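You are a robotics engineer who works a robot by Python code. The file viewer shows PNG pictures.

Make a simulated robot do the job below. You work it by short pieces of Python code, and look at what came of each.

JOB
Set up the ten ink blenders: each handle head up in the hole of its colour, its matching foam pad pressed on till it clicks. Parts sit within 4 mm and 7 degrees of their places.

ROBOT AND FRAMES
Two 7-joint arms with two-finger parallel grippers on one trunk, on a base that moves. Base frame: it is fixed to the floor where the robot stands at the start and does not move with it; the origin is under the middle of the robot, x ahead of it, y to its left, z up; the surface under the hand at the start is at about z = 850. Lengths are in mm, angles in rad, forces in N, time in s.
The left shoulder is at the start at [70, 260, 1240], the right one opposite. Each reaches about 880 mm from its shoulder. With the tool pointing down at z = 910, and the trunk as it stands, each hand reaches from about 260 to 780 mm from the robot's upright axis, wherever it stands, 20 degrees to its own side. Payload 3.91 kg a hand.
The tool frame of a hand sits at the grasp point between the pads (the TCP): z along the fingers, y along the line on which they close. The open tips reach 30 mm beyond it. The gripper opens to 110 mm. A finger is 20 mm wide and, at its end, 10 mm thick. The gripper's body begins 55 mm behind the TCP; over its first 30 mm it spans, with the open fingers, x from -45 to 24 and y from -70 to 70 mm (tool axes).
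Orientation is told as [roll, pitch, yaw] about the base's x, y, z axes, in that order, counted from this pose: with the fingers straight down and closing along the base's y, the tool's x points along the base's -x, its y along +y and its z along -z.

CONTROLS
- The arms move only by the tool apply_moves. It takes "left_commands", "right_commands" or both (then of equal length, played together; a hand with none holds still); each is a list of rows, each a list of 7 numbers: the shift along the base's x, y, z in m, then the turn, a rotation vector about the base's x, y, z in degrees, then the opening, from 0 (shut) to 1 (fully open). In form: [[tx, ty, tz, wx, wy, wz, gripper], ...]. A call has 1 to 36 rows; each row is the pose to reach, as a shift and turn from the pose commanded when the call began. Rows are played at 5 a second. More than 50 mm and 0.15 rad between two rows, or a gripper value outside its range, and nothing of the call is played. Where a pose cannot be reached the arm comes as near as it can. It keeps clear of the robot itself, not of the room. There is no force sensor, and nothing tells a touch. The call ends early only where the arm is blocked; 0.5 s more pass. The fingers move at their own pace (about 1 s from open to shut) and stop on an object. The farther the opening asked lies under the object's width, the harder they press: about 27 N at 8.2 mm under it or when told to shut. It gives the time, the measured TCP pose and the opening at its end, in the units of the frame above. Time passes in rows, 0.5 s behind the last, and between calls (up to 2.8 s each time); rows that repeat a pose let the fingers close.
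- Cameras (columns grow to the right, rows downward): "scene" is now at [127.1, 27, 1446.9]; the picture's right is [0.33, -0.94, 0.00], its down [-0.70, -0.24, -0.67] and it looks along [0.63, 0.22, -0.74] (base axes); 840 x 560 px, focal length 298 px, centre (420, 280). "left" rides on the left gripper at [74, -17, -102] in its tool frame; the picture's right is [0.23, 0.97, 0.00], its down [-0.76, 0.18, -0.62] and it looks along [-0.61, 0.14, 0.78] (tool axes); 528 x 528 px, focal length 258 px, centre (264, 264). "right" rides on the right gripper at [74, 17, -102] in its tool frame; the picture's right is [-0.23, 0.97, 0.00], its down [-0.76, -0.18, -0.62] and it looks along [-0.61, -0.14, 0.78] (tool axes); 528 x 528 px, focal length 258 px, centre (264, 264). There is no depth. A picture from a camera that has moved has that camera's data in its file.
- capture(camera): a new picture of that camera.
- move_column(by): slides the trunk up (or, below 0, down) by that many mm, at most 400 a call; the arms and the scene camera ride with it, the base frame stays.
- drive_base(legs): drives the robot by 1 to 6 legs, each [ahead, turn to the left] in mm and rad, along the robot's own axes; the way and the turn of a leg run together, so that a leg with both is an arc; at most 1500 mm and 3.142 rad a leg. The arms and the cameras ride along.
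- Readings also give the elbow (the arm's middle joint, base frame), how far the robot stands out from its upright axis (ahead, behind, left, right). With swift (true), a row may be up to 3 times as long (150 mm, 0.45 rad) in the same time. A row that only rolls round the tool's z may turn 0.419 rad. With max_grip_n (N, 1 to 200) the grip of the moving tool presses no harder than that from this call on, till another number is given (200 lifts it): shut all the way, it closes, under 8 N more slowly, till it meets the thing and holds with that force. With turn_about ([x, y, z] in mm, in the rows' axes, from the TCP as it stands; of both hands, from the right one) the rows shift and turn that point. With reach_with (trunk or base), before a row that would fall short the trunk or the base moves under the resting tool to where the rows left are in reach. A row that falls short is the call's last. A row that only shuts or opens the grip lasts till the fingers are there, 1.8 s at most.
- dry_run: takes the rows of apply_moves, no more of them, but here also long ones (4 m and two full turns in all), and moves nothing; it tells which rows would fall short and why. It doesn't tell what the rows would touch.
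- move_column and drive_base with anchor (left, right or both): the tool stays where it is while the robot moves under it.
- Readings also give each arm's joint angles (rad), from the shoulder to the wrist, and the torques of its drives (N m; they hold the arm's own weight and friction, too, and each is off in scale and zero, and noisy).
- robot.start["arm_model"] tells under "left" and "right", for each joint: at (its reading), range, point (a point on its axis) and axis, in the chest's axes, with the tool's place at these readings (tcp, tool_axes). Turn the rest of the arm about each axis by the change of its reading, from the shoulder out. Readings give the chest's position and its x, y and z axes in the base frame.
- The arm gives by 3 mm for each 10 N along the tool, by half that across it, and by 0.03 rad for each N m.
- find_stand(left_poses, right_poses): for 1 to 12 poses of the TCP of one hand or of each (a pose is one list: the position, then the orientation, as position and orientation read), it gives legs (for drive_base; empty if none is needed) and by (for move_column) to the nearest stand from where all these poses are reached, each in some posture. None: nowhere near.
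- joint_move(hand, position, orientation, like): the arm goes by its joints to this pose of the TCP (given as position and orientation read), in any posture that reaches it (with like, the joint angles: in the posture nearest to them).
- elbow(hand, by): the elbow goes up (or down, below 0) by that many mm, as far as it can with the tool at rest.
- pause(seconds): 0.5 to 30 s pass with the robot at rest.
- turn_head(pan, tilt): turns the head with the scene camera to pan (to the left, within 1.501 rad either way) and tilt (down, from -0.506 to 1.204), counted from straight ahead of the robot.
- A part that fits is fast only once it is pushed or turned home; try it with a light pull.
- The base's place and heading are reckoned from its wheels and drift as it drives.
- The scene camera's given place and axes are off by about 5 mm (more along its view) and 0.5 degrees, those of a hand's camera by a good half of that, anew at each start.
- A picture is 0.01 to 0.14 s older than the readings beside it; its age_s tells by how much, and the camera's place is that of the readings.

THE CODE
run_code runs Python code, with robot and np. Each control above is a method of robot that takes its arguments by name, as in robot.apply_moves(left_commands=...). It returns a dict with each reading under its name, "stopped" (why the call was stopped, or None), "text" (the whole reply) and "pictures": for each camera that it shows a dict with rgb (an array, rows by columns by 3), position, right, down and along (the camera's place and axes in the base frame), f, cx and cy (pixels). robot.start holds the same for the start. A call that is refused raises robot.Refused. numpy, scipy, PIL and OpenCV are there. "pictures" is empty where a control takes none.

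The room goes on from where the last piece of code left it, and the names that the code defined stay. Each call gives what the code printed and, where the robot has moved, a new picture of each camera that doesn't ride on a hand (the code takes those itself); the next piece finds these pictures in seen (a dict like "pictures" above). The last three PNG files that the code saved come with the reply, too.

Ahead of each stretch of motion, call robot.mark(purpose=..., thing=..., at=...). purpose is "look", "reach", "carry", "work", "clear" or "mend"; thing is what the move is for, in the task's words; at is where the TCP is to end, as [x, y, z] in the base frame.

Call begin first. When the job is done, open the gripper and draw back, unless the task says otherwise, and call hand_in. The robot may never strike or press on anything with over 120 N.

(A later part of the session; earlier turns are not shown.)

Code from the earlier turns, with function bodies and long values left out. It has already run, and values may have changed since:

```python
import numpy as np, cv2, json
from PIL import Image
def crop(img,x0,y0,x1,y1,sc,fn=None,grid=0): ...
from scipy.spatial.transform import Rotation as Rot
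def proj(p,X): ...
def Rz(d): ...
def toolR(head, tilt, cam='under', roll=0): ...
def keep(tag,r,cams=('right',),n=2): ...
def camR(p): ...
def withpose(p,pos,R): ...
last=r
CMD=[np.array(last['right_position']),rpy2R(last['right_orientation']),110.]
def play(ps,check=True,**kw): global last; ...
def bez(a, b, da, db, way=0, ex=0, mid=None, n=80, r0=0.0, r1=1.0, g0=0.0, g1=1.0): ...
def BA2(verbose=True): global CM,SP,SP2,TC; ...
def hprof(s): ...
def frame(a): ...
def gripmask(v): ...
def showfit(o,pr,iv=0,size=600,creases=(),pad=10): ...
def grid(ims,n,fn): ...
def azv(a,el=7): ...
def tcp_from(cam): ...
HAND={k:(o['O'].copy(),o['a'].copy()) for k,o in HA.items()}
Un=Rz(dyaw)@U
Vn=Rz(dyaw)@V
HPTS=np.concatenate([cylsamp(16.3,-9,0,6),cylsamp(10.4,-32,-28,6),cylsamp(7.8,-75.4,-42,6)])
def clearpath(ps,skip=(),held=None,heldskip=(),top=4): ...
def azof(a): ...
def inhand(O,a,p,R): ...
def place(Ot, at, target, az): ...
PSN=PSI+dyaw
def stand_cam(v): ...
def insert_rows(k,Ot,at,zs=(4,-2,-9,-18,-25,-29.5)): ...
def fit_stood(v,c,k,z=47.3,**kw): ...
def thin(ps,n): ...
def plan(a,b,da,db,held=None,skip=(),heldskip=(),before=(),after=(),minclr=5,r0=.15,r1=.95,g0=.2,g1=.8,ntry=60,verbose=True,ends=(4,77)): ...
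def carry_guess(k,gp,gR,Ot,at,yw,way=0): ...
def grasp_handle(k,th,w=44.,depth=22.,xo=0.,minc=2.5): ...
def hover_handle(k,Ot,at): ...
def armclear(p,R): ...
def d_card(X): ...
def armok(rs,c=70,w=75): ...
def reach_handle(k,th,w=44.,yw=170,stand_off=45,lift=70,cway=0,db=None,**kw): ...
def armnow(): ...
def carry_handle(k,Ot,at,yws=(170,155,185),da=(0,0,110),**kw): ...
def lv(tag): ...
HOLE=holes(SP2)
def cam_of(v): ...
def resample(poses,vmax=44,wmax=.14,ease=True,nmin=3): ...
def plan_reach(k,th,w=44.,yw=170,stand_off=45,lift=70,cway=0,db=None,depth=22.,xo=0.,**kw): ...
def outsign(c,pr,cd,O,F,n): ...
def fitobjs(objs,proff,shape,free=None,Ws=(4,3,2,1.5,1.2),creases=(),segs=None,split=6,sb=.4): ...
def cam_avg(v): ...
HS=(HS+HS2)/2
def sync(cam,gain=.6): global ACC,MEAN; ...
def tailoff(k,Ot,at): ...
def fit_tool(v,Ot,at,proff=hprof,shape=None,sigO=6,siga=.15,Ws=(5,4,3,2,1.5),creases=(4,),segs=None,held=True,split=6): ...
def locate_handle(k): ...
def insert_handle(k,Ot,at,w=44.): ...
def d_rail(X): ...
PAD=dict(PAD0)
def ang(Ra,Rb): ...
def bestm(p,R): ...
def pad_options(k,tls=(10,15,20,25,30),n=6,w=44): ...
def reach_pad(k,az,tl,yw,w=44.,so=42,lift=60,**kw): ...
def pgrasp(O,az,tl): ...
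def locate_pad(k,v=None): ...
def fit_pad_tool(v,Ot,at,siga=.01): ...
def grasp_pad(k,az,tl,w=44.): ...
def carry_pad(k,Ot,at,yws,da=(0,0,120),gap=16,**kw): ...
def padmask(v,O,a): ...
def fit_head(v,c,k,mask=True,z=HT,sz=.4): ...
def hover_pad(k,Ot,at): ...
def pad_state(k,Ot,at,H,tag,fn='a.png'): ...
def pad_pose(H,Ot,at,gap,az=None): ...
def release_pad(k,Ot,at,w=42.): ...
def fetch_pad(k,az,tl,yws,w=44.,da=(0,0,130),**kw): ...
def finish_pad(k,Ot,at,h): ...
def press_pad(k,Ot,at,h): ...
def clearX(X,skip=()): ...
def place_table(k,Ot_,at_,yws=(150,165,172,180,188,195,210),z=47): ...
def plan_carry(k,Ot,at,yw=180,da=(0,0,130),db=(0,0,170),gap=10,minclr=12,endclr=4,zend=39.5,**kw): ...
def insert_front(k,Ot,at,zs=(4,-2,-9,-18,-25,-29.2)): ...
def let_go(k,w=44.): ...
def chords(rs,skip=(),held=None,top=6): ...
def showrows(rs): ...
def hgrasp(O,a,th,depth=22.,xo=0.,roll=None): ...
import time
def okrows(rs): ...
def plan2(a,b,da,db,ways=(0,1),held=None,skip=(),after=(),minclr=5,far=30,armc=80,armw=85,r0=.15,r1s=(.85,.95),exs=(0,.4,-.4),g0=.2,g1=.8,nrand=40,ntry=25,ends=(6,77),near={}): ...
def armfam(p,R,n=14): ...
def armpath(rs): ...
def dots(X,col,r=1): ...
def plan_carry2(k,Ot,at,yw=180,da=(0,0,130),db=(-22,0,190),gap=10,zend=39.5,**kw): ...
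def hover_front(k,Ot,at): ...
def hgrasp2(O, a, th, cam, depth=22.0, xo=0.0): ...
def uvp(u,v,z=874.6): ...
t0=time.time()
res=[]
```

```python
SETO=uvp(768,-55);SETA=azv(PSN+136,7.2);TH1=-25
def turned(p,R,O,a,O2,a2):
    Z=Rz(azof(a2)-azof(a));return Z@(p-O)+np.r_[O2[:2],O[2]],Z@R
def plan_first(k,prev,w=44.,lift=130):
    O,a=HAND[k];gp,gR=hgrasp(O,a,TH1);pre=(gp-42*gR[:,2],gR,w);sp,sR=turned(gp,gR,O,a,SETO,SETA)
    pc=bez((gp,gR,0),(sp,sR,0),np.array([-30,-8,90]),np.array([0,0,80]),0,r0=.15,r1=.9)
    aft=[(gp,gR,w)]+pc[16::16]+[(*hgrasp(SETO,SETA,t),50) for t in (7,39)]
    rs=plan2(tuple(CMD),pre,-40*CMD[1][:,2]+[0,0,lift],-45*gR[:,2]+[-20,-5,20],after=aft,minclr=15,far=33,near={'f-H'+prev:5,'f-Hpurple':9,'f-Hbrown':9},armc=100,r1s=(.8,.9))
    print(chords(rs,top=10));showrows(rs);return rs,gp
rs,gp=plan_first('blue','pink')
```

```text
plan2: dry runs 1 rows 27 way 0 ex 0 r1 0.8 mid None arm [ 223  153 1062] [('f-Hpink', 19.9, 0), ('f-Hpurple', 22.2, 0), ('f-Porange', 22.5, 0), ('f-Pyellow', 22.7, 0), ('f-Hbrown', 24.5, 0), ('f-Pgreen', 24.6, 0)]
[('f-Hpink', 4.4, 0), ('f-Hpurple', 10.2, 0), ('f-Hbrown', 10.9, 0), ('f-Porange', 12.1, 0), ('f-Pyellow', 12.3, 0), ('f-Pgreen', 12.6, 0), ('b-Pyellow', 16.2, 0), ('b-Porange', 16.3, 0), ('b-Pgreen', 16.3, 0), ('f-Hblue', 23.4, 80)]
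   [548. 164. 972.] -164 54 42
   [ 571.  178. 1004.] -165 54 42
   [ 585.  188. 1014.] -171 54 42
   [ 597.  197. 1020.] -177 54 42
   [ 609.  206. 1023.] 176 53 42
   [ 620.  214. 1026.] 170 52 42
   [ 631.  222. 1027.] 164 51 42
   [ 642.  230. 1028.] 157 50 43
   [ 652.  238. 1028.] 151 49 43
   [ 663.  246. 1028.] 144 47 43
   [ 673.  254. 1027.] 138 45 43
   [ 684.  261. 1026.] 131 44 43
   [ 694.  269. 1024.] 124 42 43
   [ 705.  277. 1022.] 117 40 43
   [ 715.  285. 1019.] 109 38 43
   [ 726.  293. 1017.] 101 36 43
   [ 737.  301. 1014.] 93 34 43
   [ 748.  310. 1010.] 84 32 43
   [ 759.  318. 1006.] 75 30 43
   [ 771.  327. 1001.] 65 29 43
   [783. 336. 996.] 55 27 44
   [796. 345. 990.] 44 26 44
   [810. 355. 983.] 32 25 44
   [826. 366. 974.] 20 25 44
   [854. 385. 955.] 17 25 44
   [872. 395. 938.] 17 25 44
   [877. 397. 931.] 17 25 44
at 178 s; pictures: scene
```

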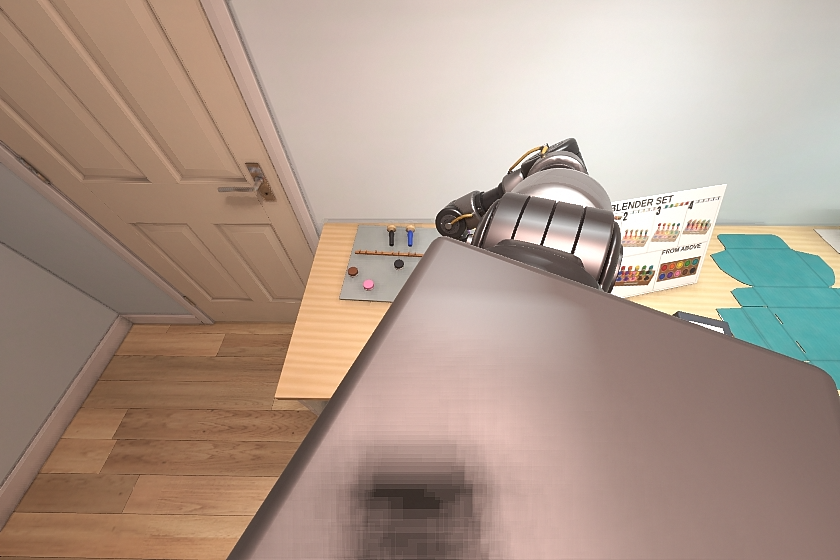

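```python
robot.mark(purpose='reach',thing='blue handle',at=gp.tolist());play(rs)
v=locate_handle('blue')
```

```text
t=183.8 rows=27 stop=None pos=[876.3 395.1 932.2] err=[-0.6  -2.34  0.8 ] rot=[-0.12  0.22 -0.16] w=43.2 q=[ 0.43  1.1  -0.67  1.12 -0.87 -0.6   2.26] chest=1420.0
blue [907.38 405.45 875.58] moved [ 0.27 -1.31  1.66] az 17.1 el 7.3 [(209, 0.24)] [-0.03 -0.37]
sync: off cmd [-0.25 -2.01  0.88] dev from mean [ 0.13 -1.56  0.85] [-0.08  0.14 -0.19]
at 184 s; pictures: scene, a.png
```

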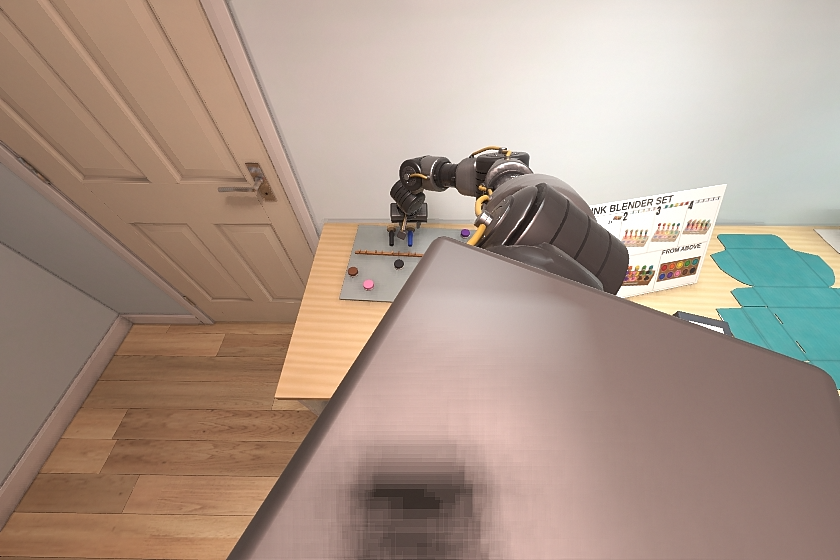

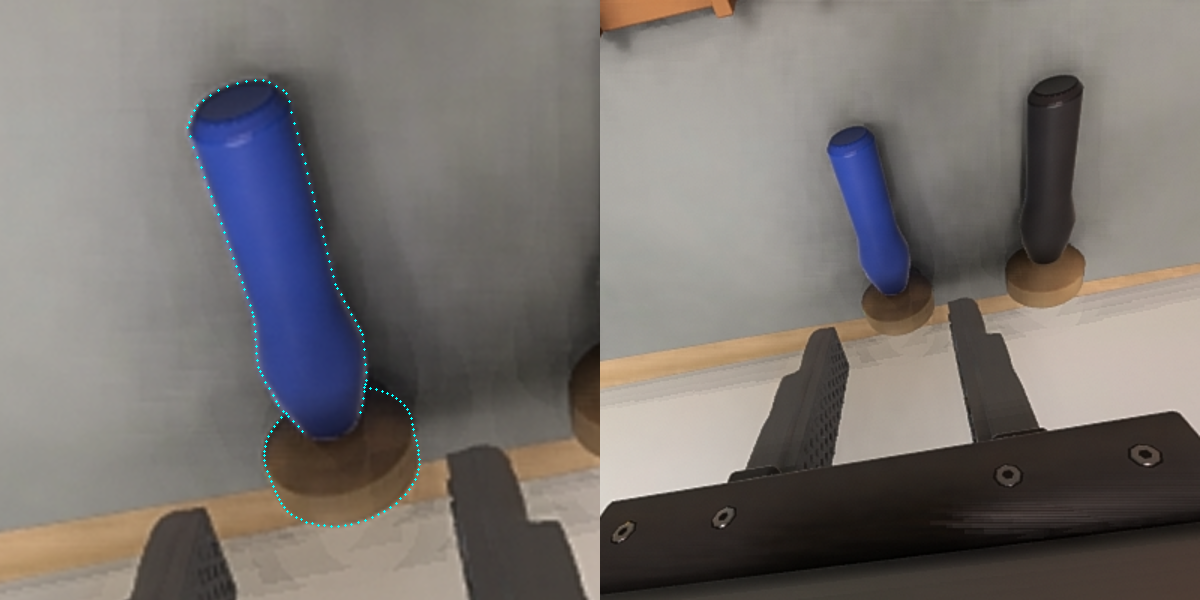

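```python
O,a=HAND['blue'];O1,a1=O.copy(),a.copy()
Ot,at=grasp_handle('blue',TH1,44.)
def plan_setdown(k,Ot,at):
    v=lv('held '+k);p,R=tcp_from(cam_avg(v));Og=p+R@Ot;ag=R@at;print('lying by hand',Og,azof(ag),np.degrees(np.arcsin(ag[2])),'cmd',CMD[0]+CMD[1]@Ot)
    # level the set-down pose for the measured grip: same height as on picking
    a2=SETA;R0_=toolR(azof(a2)+180,TH1,'top');sR=Rot.align_vectors([a2],[R0_@at])[0].as_matrix()@R0_
    sp=np.r_[SETO[:2],874.5]-sR@Ot;held=HPTS@frame(at).T+Ot
    rs=plan2(tuple(CMD),(sp+[0,0,5],sR,0.),np.array([-30,-8,95]),np.array([0,0,70]),held=held,after=[(sp,sR,0)]+[(*hgrasp(SETO,SETA,t),50) for t in (-9,7,23,39)],minclr=15,far=30,ends=(9,72),near={'held-mat':8,'f-mat':8},r0=.15,r1s=(.85,.92),armc=100)
    rs=rs+[(sp+[0,0,1.5],sR,0.),(sp-[0,0,.3],sR,0.)]
    print('chords',chords(rs,held=held,top=10))
    for p,R,w in rs: print('  ',p.round(),round(azof(R[:,2])),round(np.degrees(np.arccos(-R[2,2]))),'tail',(p+R@(Ot-at*HS[8])).round())
    o=dict(O=Ot,a=at,views=[(v,withpose(v,TC['position'],camR(TC)))],F=frame(at));Image.fromarray(showfit(o,hprof(HS),size=600,creases=(4,),pad=25)).save('a.png')
    return rs
rs=plan_setdown('blue',Ot,at)
```

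```text
approach [('f-Hblue', 5.7, 8), ('f-mat', 6.5, 10), ('f-Hblack', 16.4, 10), ('f-wall', 33.4, 10)]
t=185.5 rows=5 stop=None pos=[894.3 401.2 894.5] err=[ 0.16 -0.17 -0.44] rot=[ 0.1  -0.31 -0.02] w=30.7 q=[ 0.48  1.01 -0.71  0.89 -0.74 -0.53  2.08] chest=1419.9
in tool: O [-4.57 -0.15 23.25] a [-0.9548, -0.0057, 0.2973] angle 107.29 [(178, 0.11)] [-0.22  0.29]
lying by hand [907.79 405.52 875.11] 16.680649218843296 7.950200650180545 cmd [907.53 405.34 875.79]
plan2: dry runs 1 rows 20 way 0 ex 0 r1 0.92 mid None arm [ 170  145 1071] [('held-rail', 24.2, 1), ('held-mat', 28.7, 0), ('f-mat', 34.3, 0), ('f-Hblack', 38.0, 0), ('held-Hblack', 48.0, 0), ('f-wall', 48.6, 0)]
chords [('held-mat', -0.0, 65), ('f-mat', 5.0, 65), ('held-rail', 23.0, 4), ('f-Hblack', 26.4, 0), ('held-Hblack', 36.4, 0), ('f-wall', 36.6, 0), ('b-wall', 39.7, 0), ('held-wall', 42.8, 0), ('f-rail', 52.2, 43), ('held-Pblack', 64.2, 3)]
   [886. 396. 914.] 17 25 tail [828. 378. 885.]
   [871. 375. 937.] 21 25 tail [814. 353. 908.]
   [862. 358. 945.] 29 25 tail [808. 329. 916.]
   [853. 343. 951.] 37 25 tail [805. 307. 922.]
   [846. 328. 955.] 45 25 tail [803. 285. 925.]
   [839. 313. 957.] 53 25 tail [802. 265. 928.]
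   [832. 299. 958.] 60 25 tail [802. 246. 929.]
   [825. 285. 959.] 68 25 tail [803. 229. 930.]
   [819. 271. 959.] 76 25 tail [805. 212. 930.]
   [813. 258. 958.] 84 25 tail [807. 197. 929.]
   [807. 244. 957.] 92 25 tail [810. 184. 928.]
   [801. 231. 954.] 100 25 tail [812. 171. 926.]
   [796. 218. 952.] 108 25 tail [815. 160. 923.]
   [790. 205. 948.] 116 25 tail [817. 150. 919.]
   [785. 192. 944.] 124 25 tail [819. 142. 915.]
   [780. 180. 938.] 132 25 tail [821. 135. 909.]
   [775. 167. 931.] 140 25 tail [822. 129. 902.]
   [770. 156. 921.] 148 25 tail [822. 124. 892.]
   [767. 148. 907.] 152 24 tail [821. 119. 879.]
   [767. 147. 899.] 152 24 tail [820. 118. 870.]
   [767. 147. 895.] 152 24 tail [820. 118. 867.]
   [767. 147. 893.] 152 24 tail [820. 118. 865.]
at 186 s; pictures: scene, a.png
```

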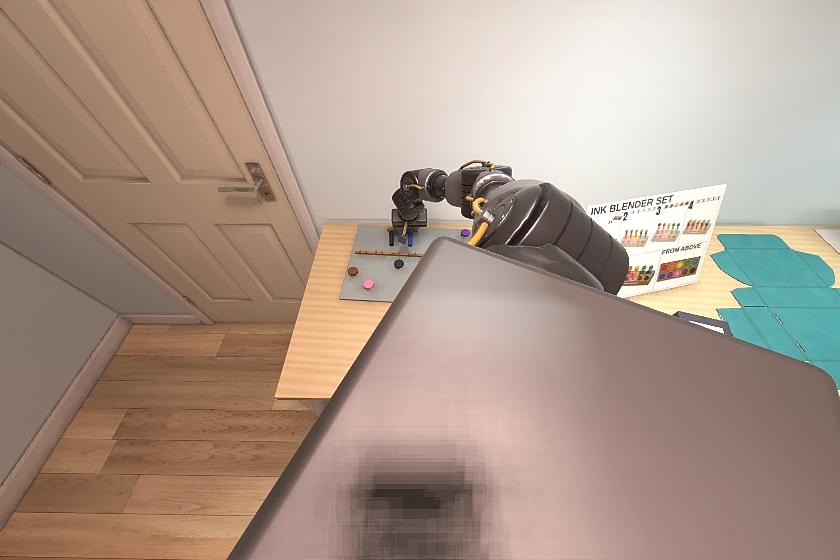

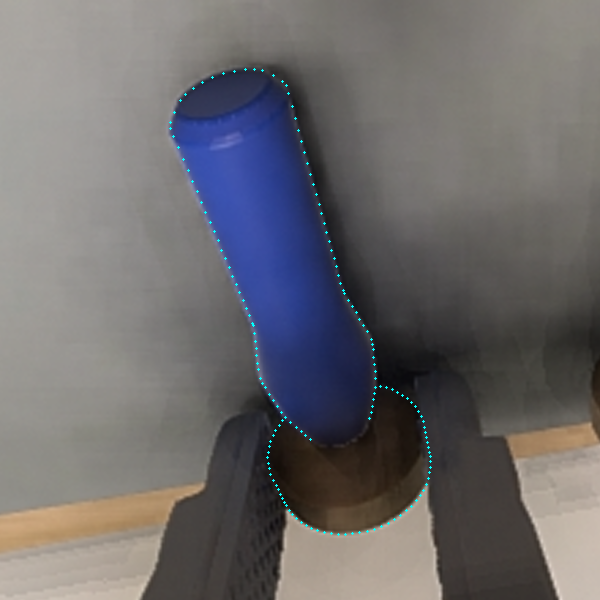

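```python
def set_down(k,rs,Ot,at,w=48.):
    robot.mark(purpose='carry',thing=k+' handle',at=rs[-1][0].tolist());play(rs+[(rs[-1][0],rs[-1][1],w)])
    HAND[k]=(CMD[0]+CMD[1]@Ot,CMD[1]@at);return locate_handle(k)
v=set_down('blue',rs,Ot,at)
```

```text
t=190.5 rows=23 stop=None pos=[768.  148.8 891.7] err=[ 1.41  1.85 -1.77] rot=[ 0.15  0.15 -0.09] w=47.9 q=[-0.24  1.45 -0.92  1.29 -0.32  0.57  0.2 ] chest=1421.3
blue [755.06 154.89 874.59] moved [0.56 1.3  0.39] az 151.6 el 7.1 [(243, 0.14)] [-0.07 -0.  ]
sync: off cmd [ 0.7   1.64 -2.26] dev from mean [ 0.69  0.62 -1.54] [ 0.13  0.15 -0.09]
at 190 s; pictures: scene, a.png
```

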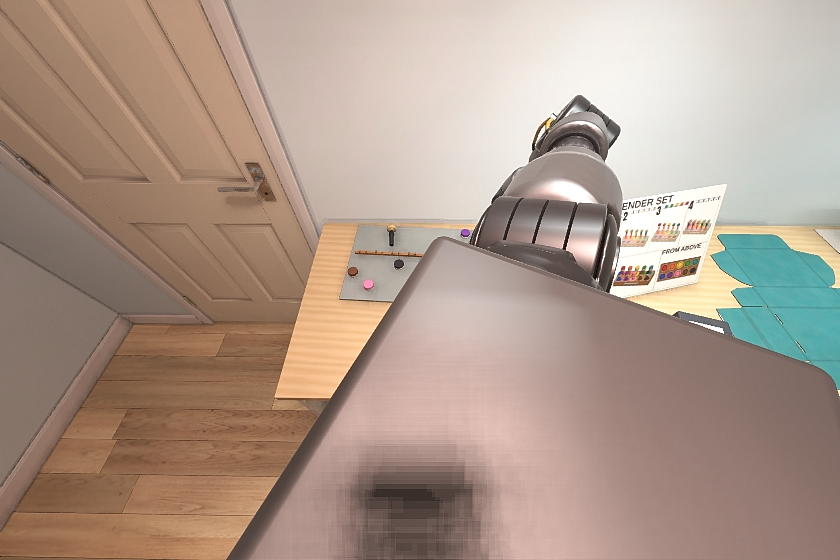

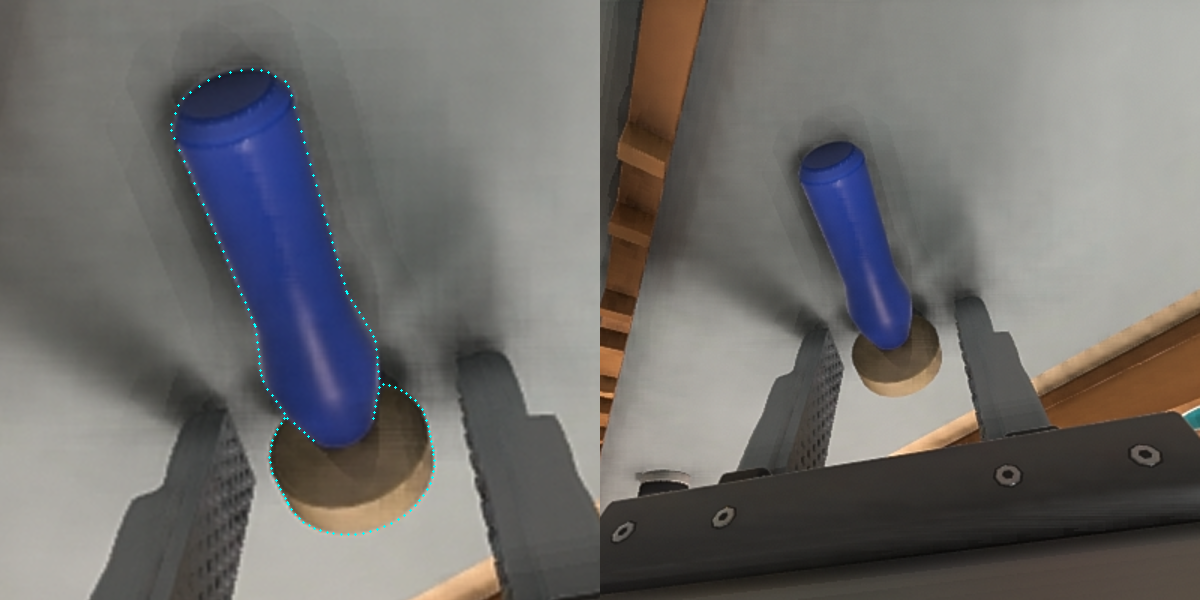

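```python
def regrip(k,th=39.,w=48.):
    O,a=HAND[k];ps=[]
    for s in np.linspace(0,1,41):
        p,R=hgrasp(O,a,TH1+(th-TH1)*s);ps.append((p+[0,0,7*np.sin(np.pi*s)**.7 if 0<s<1 else 0],R,w))
    ps[0]=(CMD[0].copy(),CMD[1].copy(),w);rs=resample(ps);gp,gR=ps[-1][:2];Ot,at=inhand(O,a,gp,gR)
    cl=chords(rs,top=6);print(len(rs),cl)
    if cl[0][1]<2.5 or any(c[0][0]=='b' and c[1]<15 for c in cl): raise RuntimeError('tight')
    robot.mark(purpose='reach',thing=k+' handle',at=gp.tolist());play(rs+[(gp,gR,0.)])
    v=keep('held '+k,last)['right'];o=fit_tool(v,Ot,at,Ws=(6,5,4,3,2,1.5));print('planned',Ot,at)
    Image.fromarray(showfit(o,hprof(HS),size=600,creases=(4,),pad=30)).save('a.png')
    if not 29<last['right_grip_width']<33 or np.linalg.norm(o['O']-Ot)>4 or o['res'][0][1]>.3: raise RuntimeError('check grasp')
    del HAND[k];return o['O'].copy(),o['a'].copy()
Ot,at=regrip('blue',40.)
rs,end=plan_carry2('blue',Ot,at,180,da=(0,0,170),db=(-20,5,190),ways=(0,),far=35,armc=100)
```

```text
10 [('f-mat', 4.5, 29), ('f-Hblue', 7.6, 0), ('b-stand', 26.6, 29), ('b-Hgreen', 29.1, 29), ('b-Pyellow', 30.4, 29), ('b-Pgreen', 31.0, 26)]
t=193.9 rows=11 stop=None pos=[745.8 159.5 892.5] err=[-0.83  0.06  1.63] rot=[-0.01  0.08  0.28] w=30.7 q=[ 0.13  1.15 -0.91  1.67 -1.43 -1.05  0.88] chest=1418.2
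in tool: O [-2.07 -0.2  20.5 ] a [-0.6817, -0.0191, -0.7314] angle 42.98 [(225, 0.12)] [ 0.02 -0.34]
planned [-3.13 -0.   18.63] [-0.68  0.   -0.73]
end clearance [('f-Hpurple', 8.9, 4), ('f-Porange', 14.4, 4), ('f-Pred', 14.8, 4), ('b-Porange', 16.5, 4)]
plan2: dry runs 1 rows 16 way 0 ex 0 r1 0.9 mid None arm [ 257  264 1028] [('held-Pred', 28.7, 19), ('held-Hpurple', 33.1, 21), ('b-Pgreen', 33.3, 0), ('held-Porange', 35.6, 17), ('held-Hred', 38.2, 21), ('b-Hgreen', 41.1, 0)]
chords [('held-mat', 6.8, 0), ('f-mat', 11.6, 0), ('held-stand', 18.5, 44), ('held-rail', 22.8, 0), ('held-Pred', 27.8, 37), ('b-Pgreen', 28.0, 3), ('b-Hgreen', 28.8, 0), ('b-Pyellow', 29.9, 0), ('b-stand', 30.8, 0), ('held-Hpurple', 31.1, 40), ('b-Hyellow', 34.0, 0), ('held-Hred', 34.3, 40)]
   [745. 160. 912.] -28 40 tail [821. 118. 886.]
   [735. 165. 954.] -28 38 tail [810. 124. 925.]
   [716. 173. 990.] -29 32 tail [789. 136. 953.]
   [ 695.  182. 1018.] -31 26 tail [765. 150. 970.]
   [ 675.  192. 1038.] -36 19 tail [740. 164. 982.]
   [ 654.  201. 1055.] -47 13 tail [713. 177. 991.]
   [ 633.  210. 1067.] -74 9 tail [685. 191. 996.]
   [ 613.  219. 1077.] -118 9 tail [656. 204. 999.]
   [ 592.  229. 1083.] -146 13 tail [ 627.  216. 1001.]
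   [ 572.  238. 1086.] -157 19 tail [ 597.  228. 1000.]
   [ 553.  247. 1085.] -162 25 tail [567. 239. 996.]
   [ 534.  255. 1077.] -164 32 tail [537. 250. 987.]
   [ 516.  264. 1060.] -164 39 tail [508. 259. 970.]
   [ 504.  270. 1023.] -164 43 tail [489. 266. 934.]
   [504. 271. 997.] -164 43 tail [489. 267. 908.]
   [505. 271. 989.] -164 43 tail [490. 267. 900.]
at 194 s; pictures: scene, a.png
```

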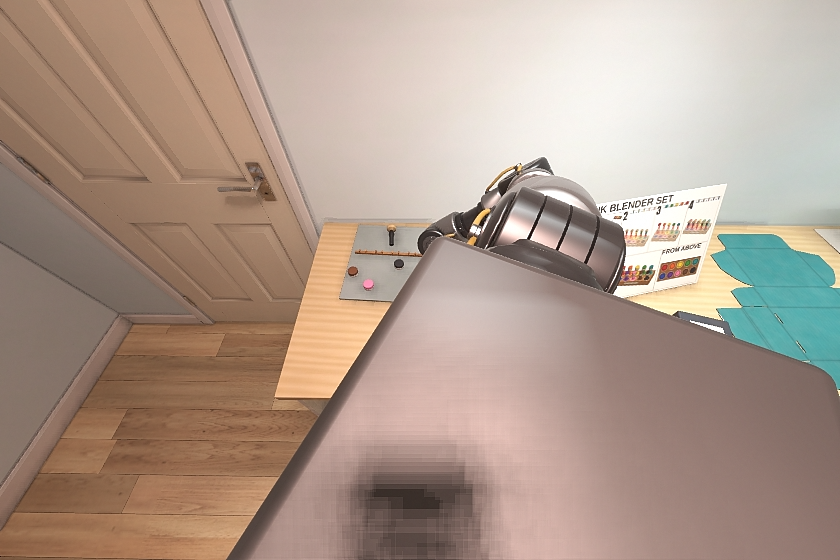

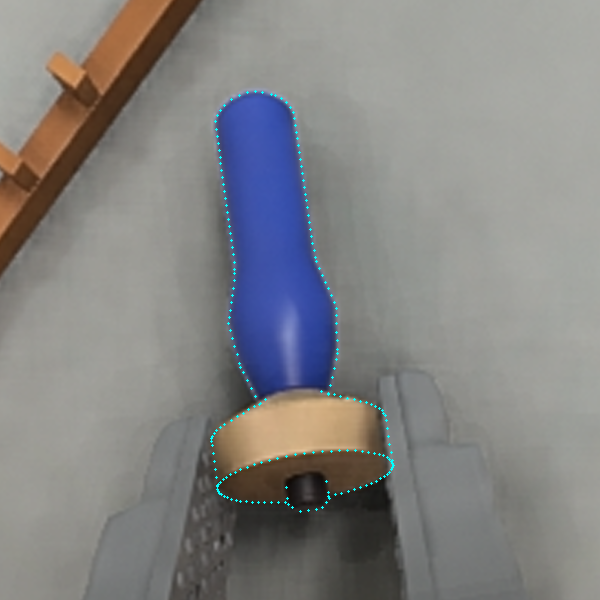

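```python
robot.mark(purpose='carry',thing='blue handle',at=end.tolist());play(rs)
v,c=hover_front('blue',Ot,at)
def occl(v,c,grow=1.5):
    # pixels not hidden by the finished blenders
    m=np.ones(v['rgb'].shape[:2],np.uint8);t=np.linspace(0,2*np.pi,40)
    for kk,P_ in PAD.items():
        if P_[2]<900: continue
        X=np.concatenate([P_+np.c_[(16.3+grow)*np.cos(t),(16.3+grow)*np.sin(t),0*t+z] for z in (grow,-28-grow)])
        if ((X-c['position'])@np.array(c['along'])).min()<5: continue
        cv2.fillConvexPoly(m,cv2.convexHull(proj(c,X).astype(np.int32)),0)
    return m
```

```text
t=197.6 rows=16 stop=None pos=[504.5 270.4 989.9] err=[-0.05 -0.31  1.3 ] rot=[-0.11  0.2  -0.24] w=30.7 q=[ 1.07  1.3  -1.85  1.93 -0.83  0.38  0.04] chest=1420.8
rings [ 0.45 -1.01 -0.06] [-0.01 -0.   -0.05] 64 0.12
sync: off cmd [-0.24 -0.79  1.91] dev from mean [ 0.15 -0.37  0.87] [-0.09  0.21 -0.24]
tail [-0.57 -0.87 11.97] tilt [0.21 0.09]
at 198 s; pictures: scene, a.png
```

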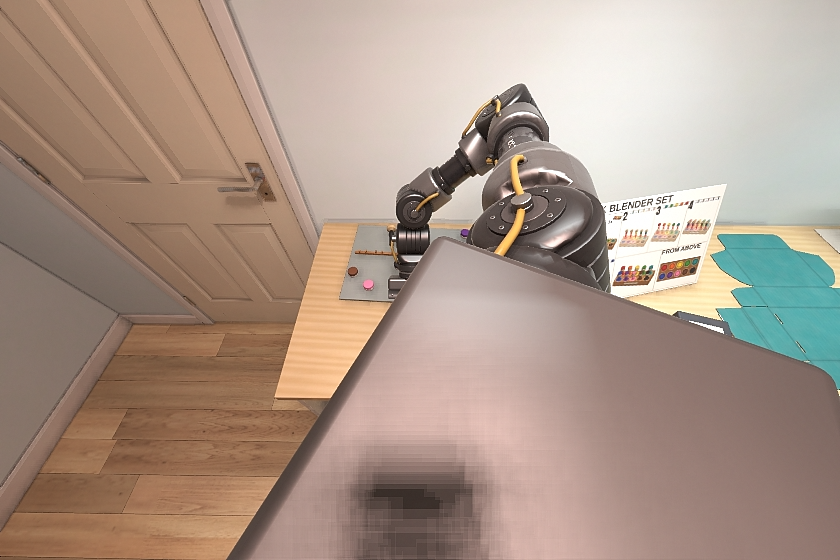

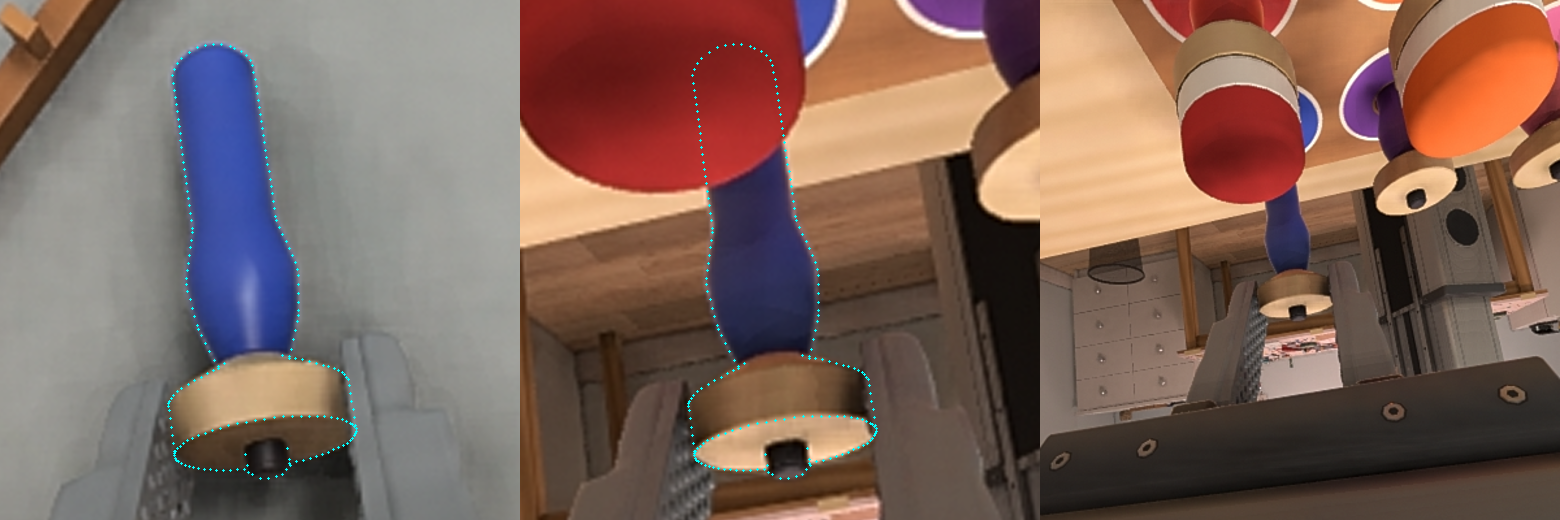

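```python
def refit(k,v,c,Ot,at):
    m=((1-occl(v,c))|cv2.dilate(gripmask(v),np.ones((5,5),np.uint8))).astype(np.uint8)
    o=dict(O=Ot.copy(),a=at.copy(),views=[(v,withpose(v,TC['position'],camR(TC)))],sigO=np.array([.6,.25,.6]),siga=np.array([.008,.05,.008]),mask=m)
    fitobjs([o],hprof,HS,Ws=(3,2,1.5),creases=(4,));print('refit',o['O'],o['a'].round(4).tolist(),o['res'],'tail',tailoff(k,o['O'],o['a']),'was',tailoff(k,Ot,at));return o['O'],o['a']
O2,a2=refit('blue',v,c,Ot,at)
```

```text
refit [-2.01 -0.15 20.52] [-0.6779, -0.0178, -0.7349] [(162, 0.16)] tail [-0.93 -0.93 11.92] was [-0.57 -0.87 11.97]
at 198 s; pictures: none, as the robot has not moved
```

```python
Ot=(Ot+O2)/2;at=(at+a2)/np.linalg.norm(at+a2)
v,c,o=insert_front('blue',Ot,at)
ims=[np.array(crop((np.clip(v['rgb']/255.,0,1)**.7*255).astype(np.uint8),230,180,330,270,7)) for v in (lv('hover blue'),lv('in blue'))];grid(ims,2,'b.png')
```

```text
[('f-Pred', 8.5, 5), ('b-Porange', 17.0, 5), ('b-Pred', 18.1, 5), ('f-Hred', 20.7, 5)]
t=199.3 rows=6 stop=None pos=[505.2 272.1 950.5] err=[0.7  1.41 1.03] rot=[ 0.16  0.02 -0.06] w=30.7 q=[ 0.99  1.23 -1.87  1.82 -0.76  0.38 -0.01] chest=1420.2
rings [ 1.22  0.09 -1.23] [-0.04  0.07 -0.01] 92 0.14
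in tool: O [ 5.71 -0.23  4.8 ] a [-0.6678, 0.0024, -0.7444] angle 41.89 [(46, 0.73)] [0.01 0.  ]
tcp-cmd [0.24 0.46 1.38] head by hand [ 0.24  0.49 47.46] by picture [15.93  5.09 53.73] torques [9.74, 6.96, 1.83, 0.23, -0.09, -0.34, 0.11]
at 199 s; pictures: scene, a.png, b.png
```

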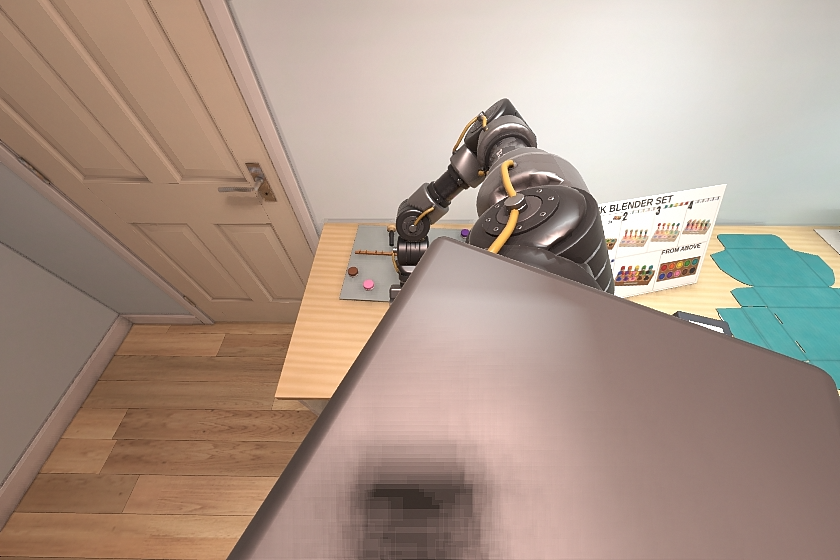

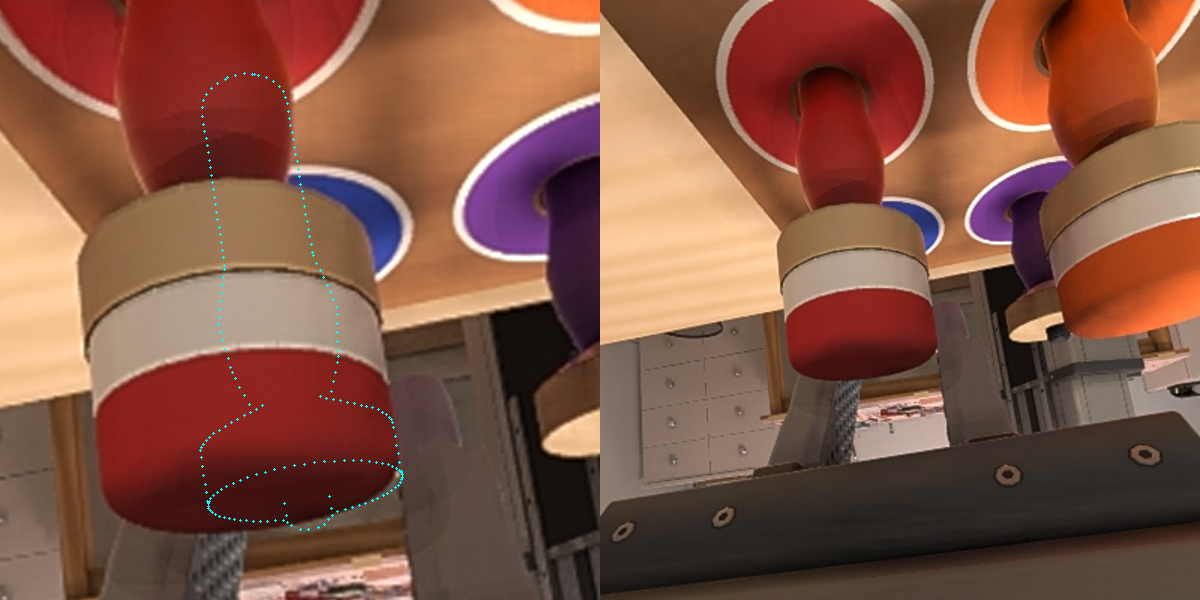

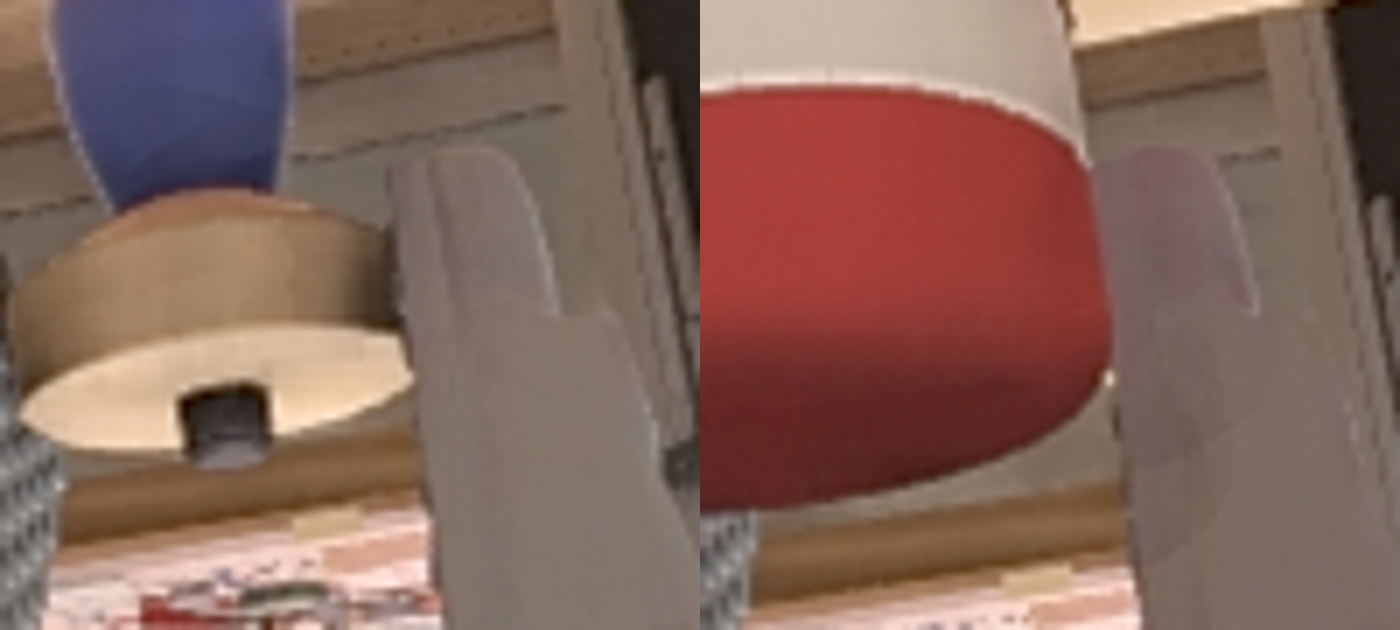

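```python
let_go('blue')
# black, from the picture taken on the way in to blue
v=lv('pre blue');c=cam_avg(v);O,a=HAND['black'];o=dict(O=np.r_[O[:2],874.6],a=azv(azof(a),7.2),views=[(v,c)],sigO=np.array([6,6,.7]),siga=np.array([.1,.1,.004]))
fitobjs([o],hprof,HS,Ws=(6,5,4,3,2,1.5),creases=(4,));print(o['O'],o['O']-O,azof(o['a']),o['res']);HAND['black']=(o['O'].copy(),o['a'].copy())
SETO=uvp(766,-70)
rs,gp=plan_first('black','blue',lift=115)
```

```text
t=200.0 rows=1 stop=None pos=[505.  271.6 947.9] err=[ 0.5   0.91 -1.57] rot=[ 0.13  0.13 -0.06] w=44.0 q=[ 0.99  1.23 -1.87  1.82 -0.75  0.38 -0.01] chest=1420.5
rings [ 0.68  0.39 -0.73] [-0.08  0.08  0.03] 103 0.15
sync: off cmd [ 0.33  0.22 -0.91] dev from mean [ 0.37 -0.   -0.35] [0.03 0.07 0.1 ]
[887.93 471.21 874.62] [-1.7   0.53  0.07] 20.281747982264594 [(12, 0.26)]
plan2: dry runs 1 rows 26 way 0 ex 0 r1 0.9 mid None arm [ 242  154 1077] [('f-Hblue', 13.7, 0), ('f-Hpurple', 18.1, 0), ('f-Pred', 21.9, 2), ('f-Porange', 23.8, 0), ('f-Hred', 34.6, 0), ('f-Horange', 35.4, 0)]
[('f-Hblue', 5.3, 1), ('f-Hpurple', 9.8, 0), ('f-Porange', 16.1, 0), ('f-Pred', 17.2, 0), ('b-Porange', 23.1, 0), ('f-Hblack', 23.4, 77), ('b-Pred', 24.2, 0), ('f-Horange', 26.7, 0), ('f-Hred', 27.5, 0), ('f-stand', 36.4, 0)]
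   [511. 273. 969.] -164 43 44
   [ 535.  285. 1000.] -165 43 44
   [ 552.  294. 1010.] -172 43 44
   [ 567.  303. 1016.] -178 43 44
   [ 582.  311. 1020.] 175 42 44
   [ 596.  319. 1022.] 169 42 44
   [ 610.  326. 1023.] 162 41 44
   [ 623.  334. 1023.] 155 40 44
   [ 637.  341. 1022.] 149 40 44
   [ 650.  349. 1021.] 142 39 44
   [ 663.  356. 1020.] 135 38 44
   [ 676.  363. 1017.] 128 36 44
   [ 689.  371. 1015.] 120 35 44
   [ 702.  378. 1012.] 113 34 44
   [ 715.  385. 1009.] 105 33 44
   [ 728.  392. 1005.] 97 32 44
   [ 741.  399. 1001.] 89 30 44
   [754. 407. 996.] 80 29 44
   [767. 414. 991.] 71 28 44
   [780. 421. 985.] 62 27 44
   [794. 428. 979.] 53 26 44
   [808. 436. 972.] 43 26 44
   [822. 443. 964.] 32 25 44
   [837. 451. 953.] 22 25 44
   [853. 458. 939.] 20 25 44
   [858. 460. 932.] 20 25 44
at 200 s; pictures: scene, b.png
```

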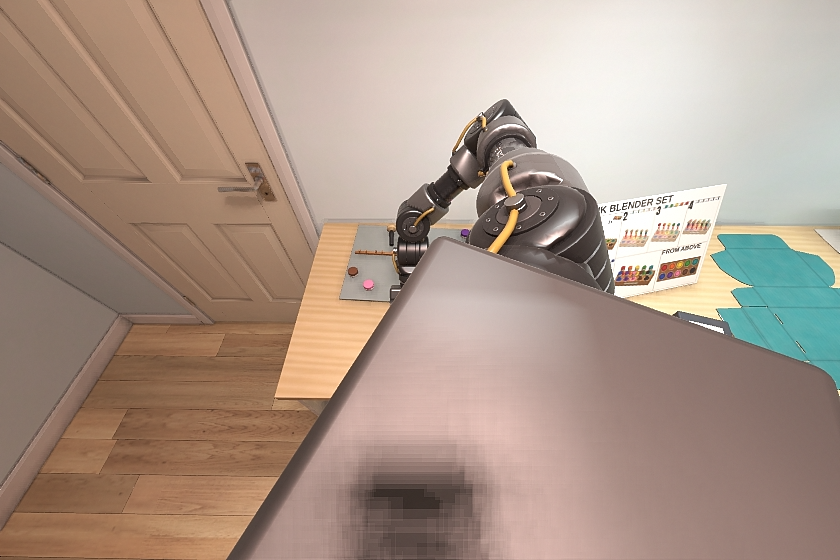

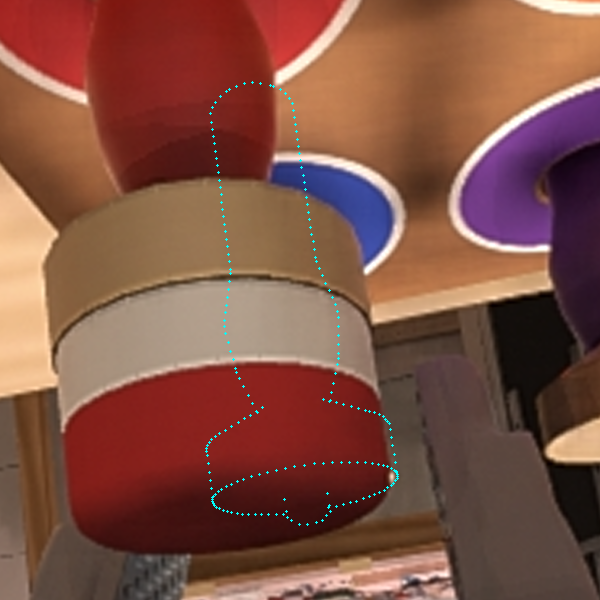

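```python
v=lv('pre blue');m=gripmask(v);im=v['rgb'].copy();im[m>0]=(im[m>0]*.5+[0,100,0]).astype(im.dtype)
grid([im,showfit(o,hprof(HS),size=528,creases=(4,),pad=25)],2,'a.png')
```

```text
at 200 s; pictures: a.png
```

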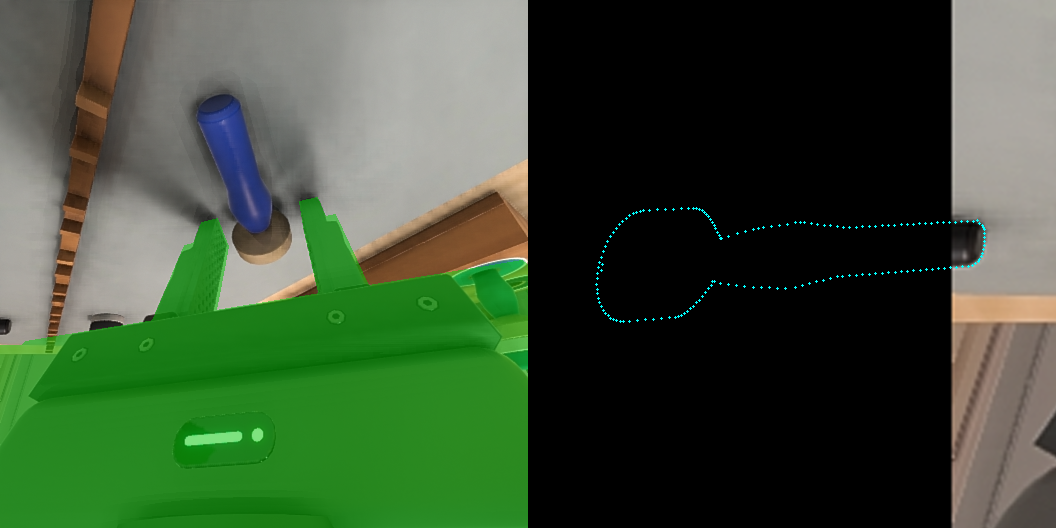

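```python
robot.mark(purpose='reach',thing='black handle',at=gp.tolist());play(rs)
v=locate_handle('black')
```

```text
t=205.7 rows=26 stop=None pos=[857.8 460.4 930.8] err=[-0.48  0.15 -1.25] rot=[0.04 0.04 0.31] w=44.0 q=[ 1.08  1.04 -1.72  1.04 -0.74 -0.31  2.62] chest=1416.6
black [889.66 469.46 875.21] moved [ 1.73 -1.76  0.58] az 19.3 el 7.3 [(216, 0.18)] [-0.08 -0.51]
sync: off cmd [-0.5   0.21 -1.53] dev from mean [-0.24  0.18 -1.53] [-0.02  0.05  0.34]
at 206 s; pictures: scene, a.png
```

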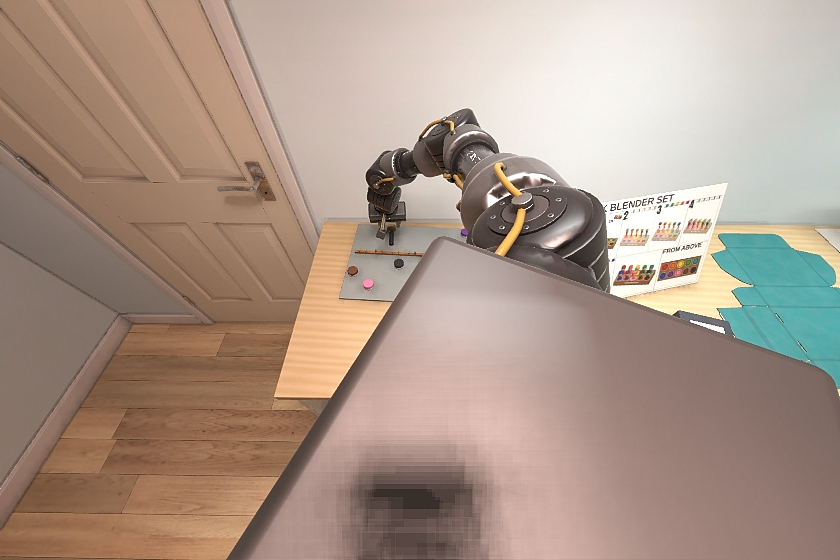

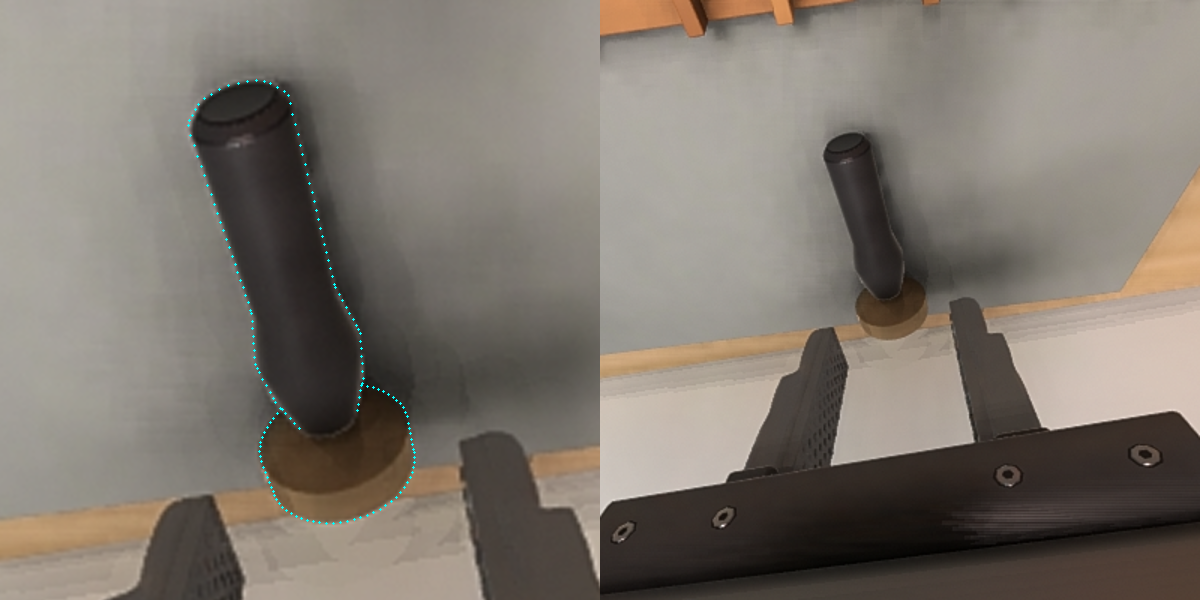

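```python
Ot,at=grasp_handle('black',TH1,44.)
rs=plan_setdown('black',Ot,at)
print(clearpath([(*hgrasp(SETO,SETA,t),48) for t in (-25,0,20,40)],top=5))
```

```text
approach [('f-Hblack', 5.2, 7), ('f-mat', 6.1, 10), ('f-wall', 32.1, 10), ('b-wall', 33.8, 10)]
t=207.8 rows=5 stop=None pos=[877.1 466.3 894.9] err=[0.53 1.42 0.34] rot=[-0.03  0.25 -0.13] w=30.9 q=[ 1.01  0.92 -1.72  0.76 -0.67 -0.19  2.55] chest=1416.5
in tool: O [-4.09 -0.02 24.1 ] a [-0.9544, 0.0009, 0.2985] angle 107.37 [(159, 0.13)] [-0.11  0.11]
lying by hand [890.95 470.49 875.26] 19.16478421859761 7.344674568151491 cmd [889.7  469.45 874.45]
plan2: dry runs 1 rows 20 way 0 ex 0 r1 0.92 mid None arm [ 160  144 1072] [('held-rail', 21.1, 0), ('held-mat', 27.5, 0), ('f-mat', 33.9, 0), ('held-Pblack', 45.7, 3), ('f-wall', 47.5, 0), ('b-wall', 48.9, 0)]
chords [('held-mat', -0.0, 65), ('f-mat', 6.0, 65), ('held-rail', 20.3, 3), ('f-wall', 35.4, 0), ('b-wall', 36.7, 0), ('held-wall', 42.5, 0), ('held-Pblack', 45.6, 7), ('f-rail', 53.5, 43), ('b-rail', 68.2, 65), ('f-Pblack', 72.6, 16)]
   [869. 458. 914.] 19 25 tail [812. 438. 883.]
   [856. 432. 936.] 23 25 tail [800. 409. 906.]
   [848. 411. 945.] 30 25 tail [795. 380. 915.]
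   [840. 391. 951.] 38 25 tail [793. 353. 920.]
   [834. 371. 954.] 46 25 tail [792. 327. 924.]
   [828. 352. 957.] 54 25 tail [792. 303. 927.]
   [822. 333. 958.] 62 25 tail [794. 279. 928.]
   [817. 315. 959.] 69 25 tail [796. 257. 929.]
   [812. 296. 959.] 77 25 tail [799. 237. 929.]
   [807. 278. 958.] 85 25 tail [802. 218. 928.]
   [802. 260. 957.] 93 25 tail [805. 200. 927.]
   [797. 243. 955.] 101 25 tail [809. 183. 925.]
   [792. 225. 952.] 109 25 tail [812. 168. 923.]
   [788. 208. 949.] 117 25 tail [815. 154. 919.]
   [784. 191. 944.] 124 25 tail [818. 141. 915.]
   [779. 175. 939.] 132 25 tail [821. 130. 909.]
   [775. 159. 932.] 140 25 tail [822. 120. 902.]
   [772. 144. 922.] 148 25 tail [823. 112. 892.]
   [769. 134. 908.] 152 25 tail [823. 105. 878.]
   [769. 132. 900.] 152 25 tail [822. 103. 870.]
   [769. 132. 896.] 152 25 tail [822. 103. 867.]
   [769. 132. 894.] 152 25 tail [822. 103. 865.]
[('f-mat', 4.5, 3), ('b-Pgreen', 20.9, 3), ('b-Hgreen', 23.0, 3), ('b-stand', 24.2, 3), ('b-Pyellow', 39.1, 3)]
at 208 s; pictures: scene, a.png
```

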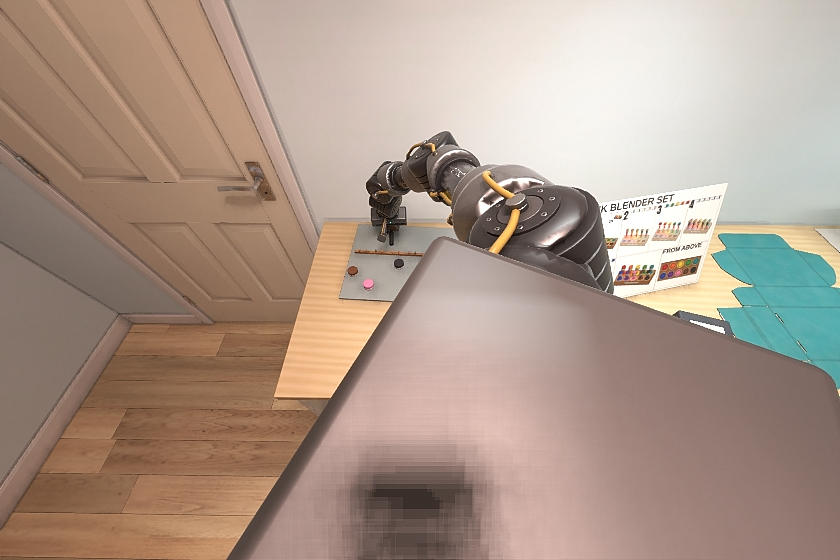

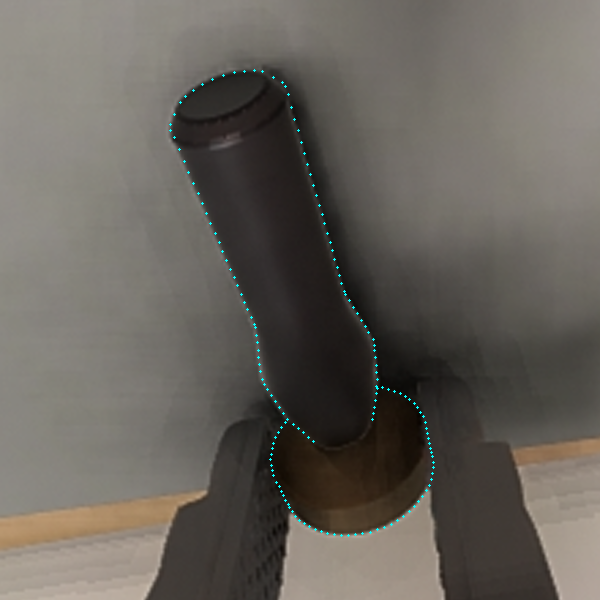

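```python
v=set_down('black',rs,Ot,at)
```

```text
t=212.9 rows=23 stop=None pos=[769.2 131.5 894.7] err=[ 0.52 -0.54  0.28] rot=[-0.02 -0.04 -0.06] w=47.7 q=[ 0.58  1.49 -1.99  1.31 -0.01  0.59  0.38] chest=1419.3
black [756.8  137.47 875.08] moved [ 0.2  -1.13  0.88] az 151.7 el 7.2 [(227, 0.12)] [-0.09 -0.53]
sync: off cmd [ 0.3  -1.46  0.79] dev from mean [ 0.14 -1.19 -0.11] [-0.02  0.01 -0.01]
at 213 s; pictures: scene, a.png
```

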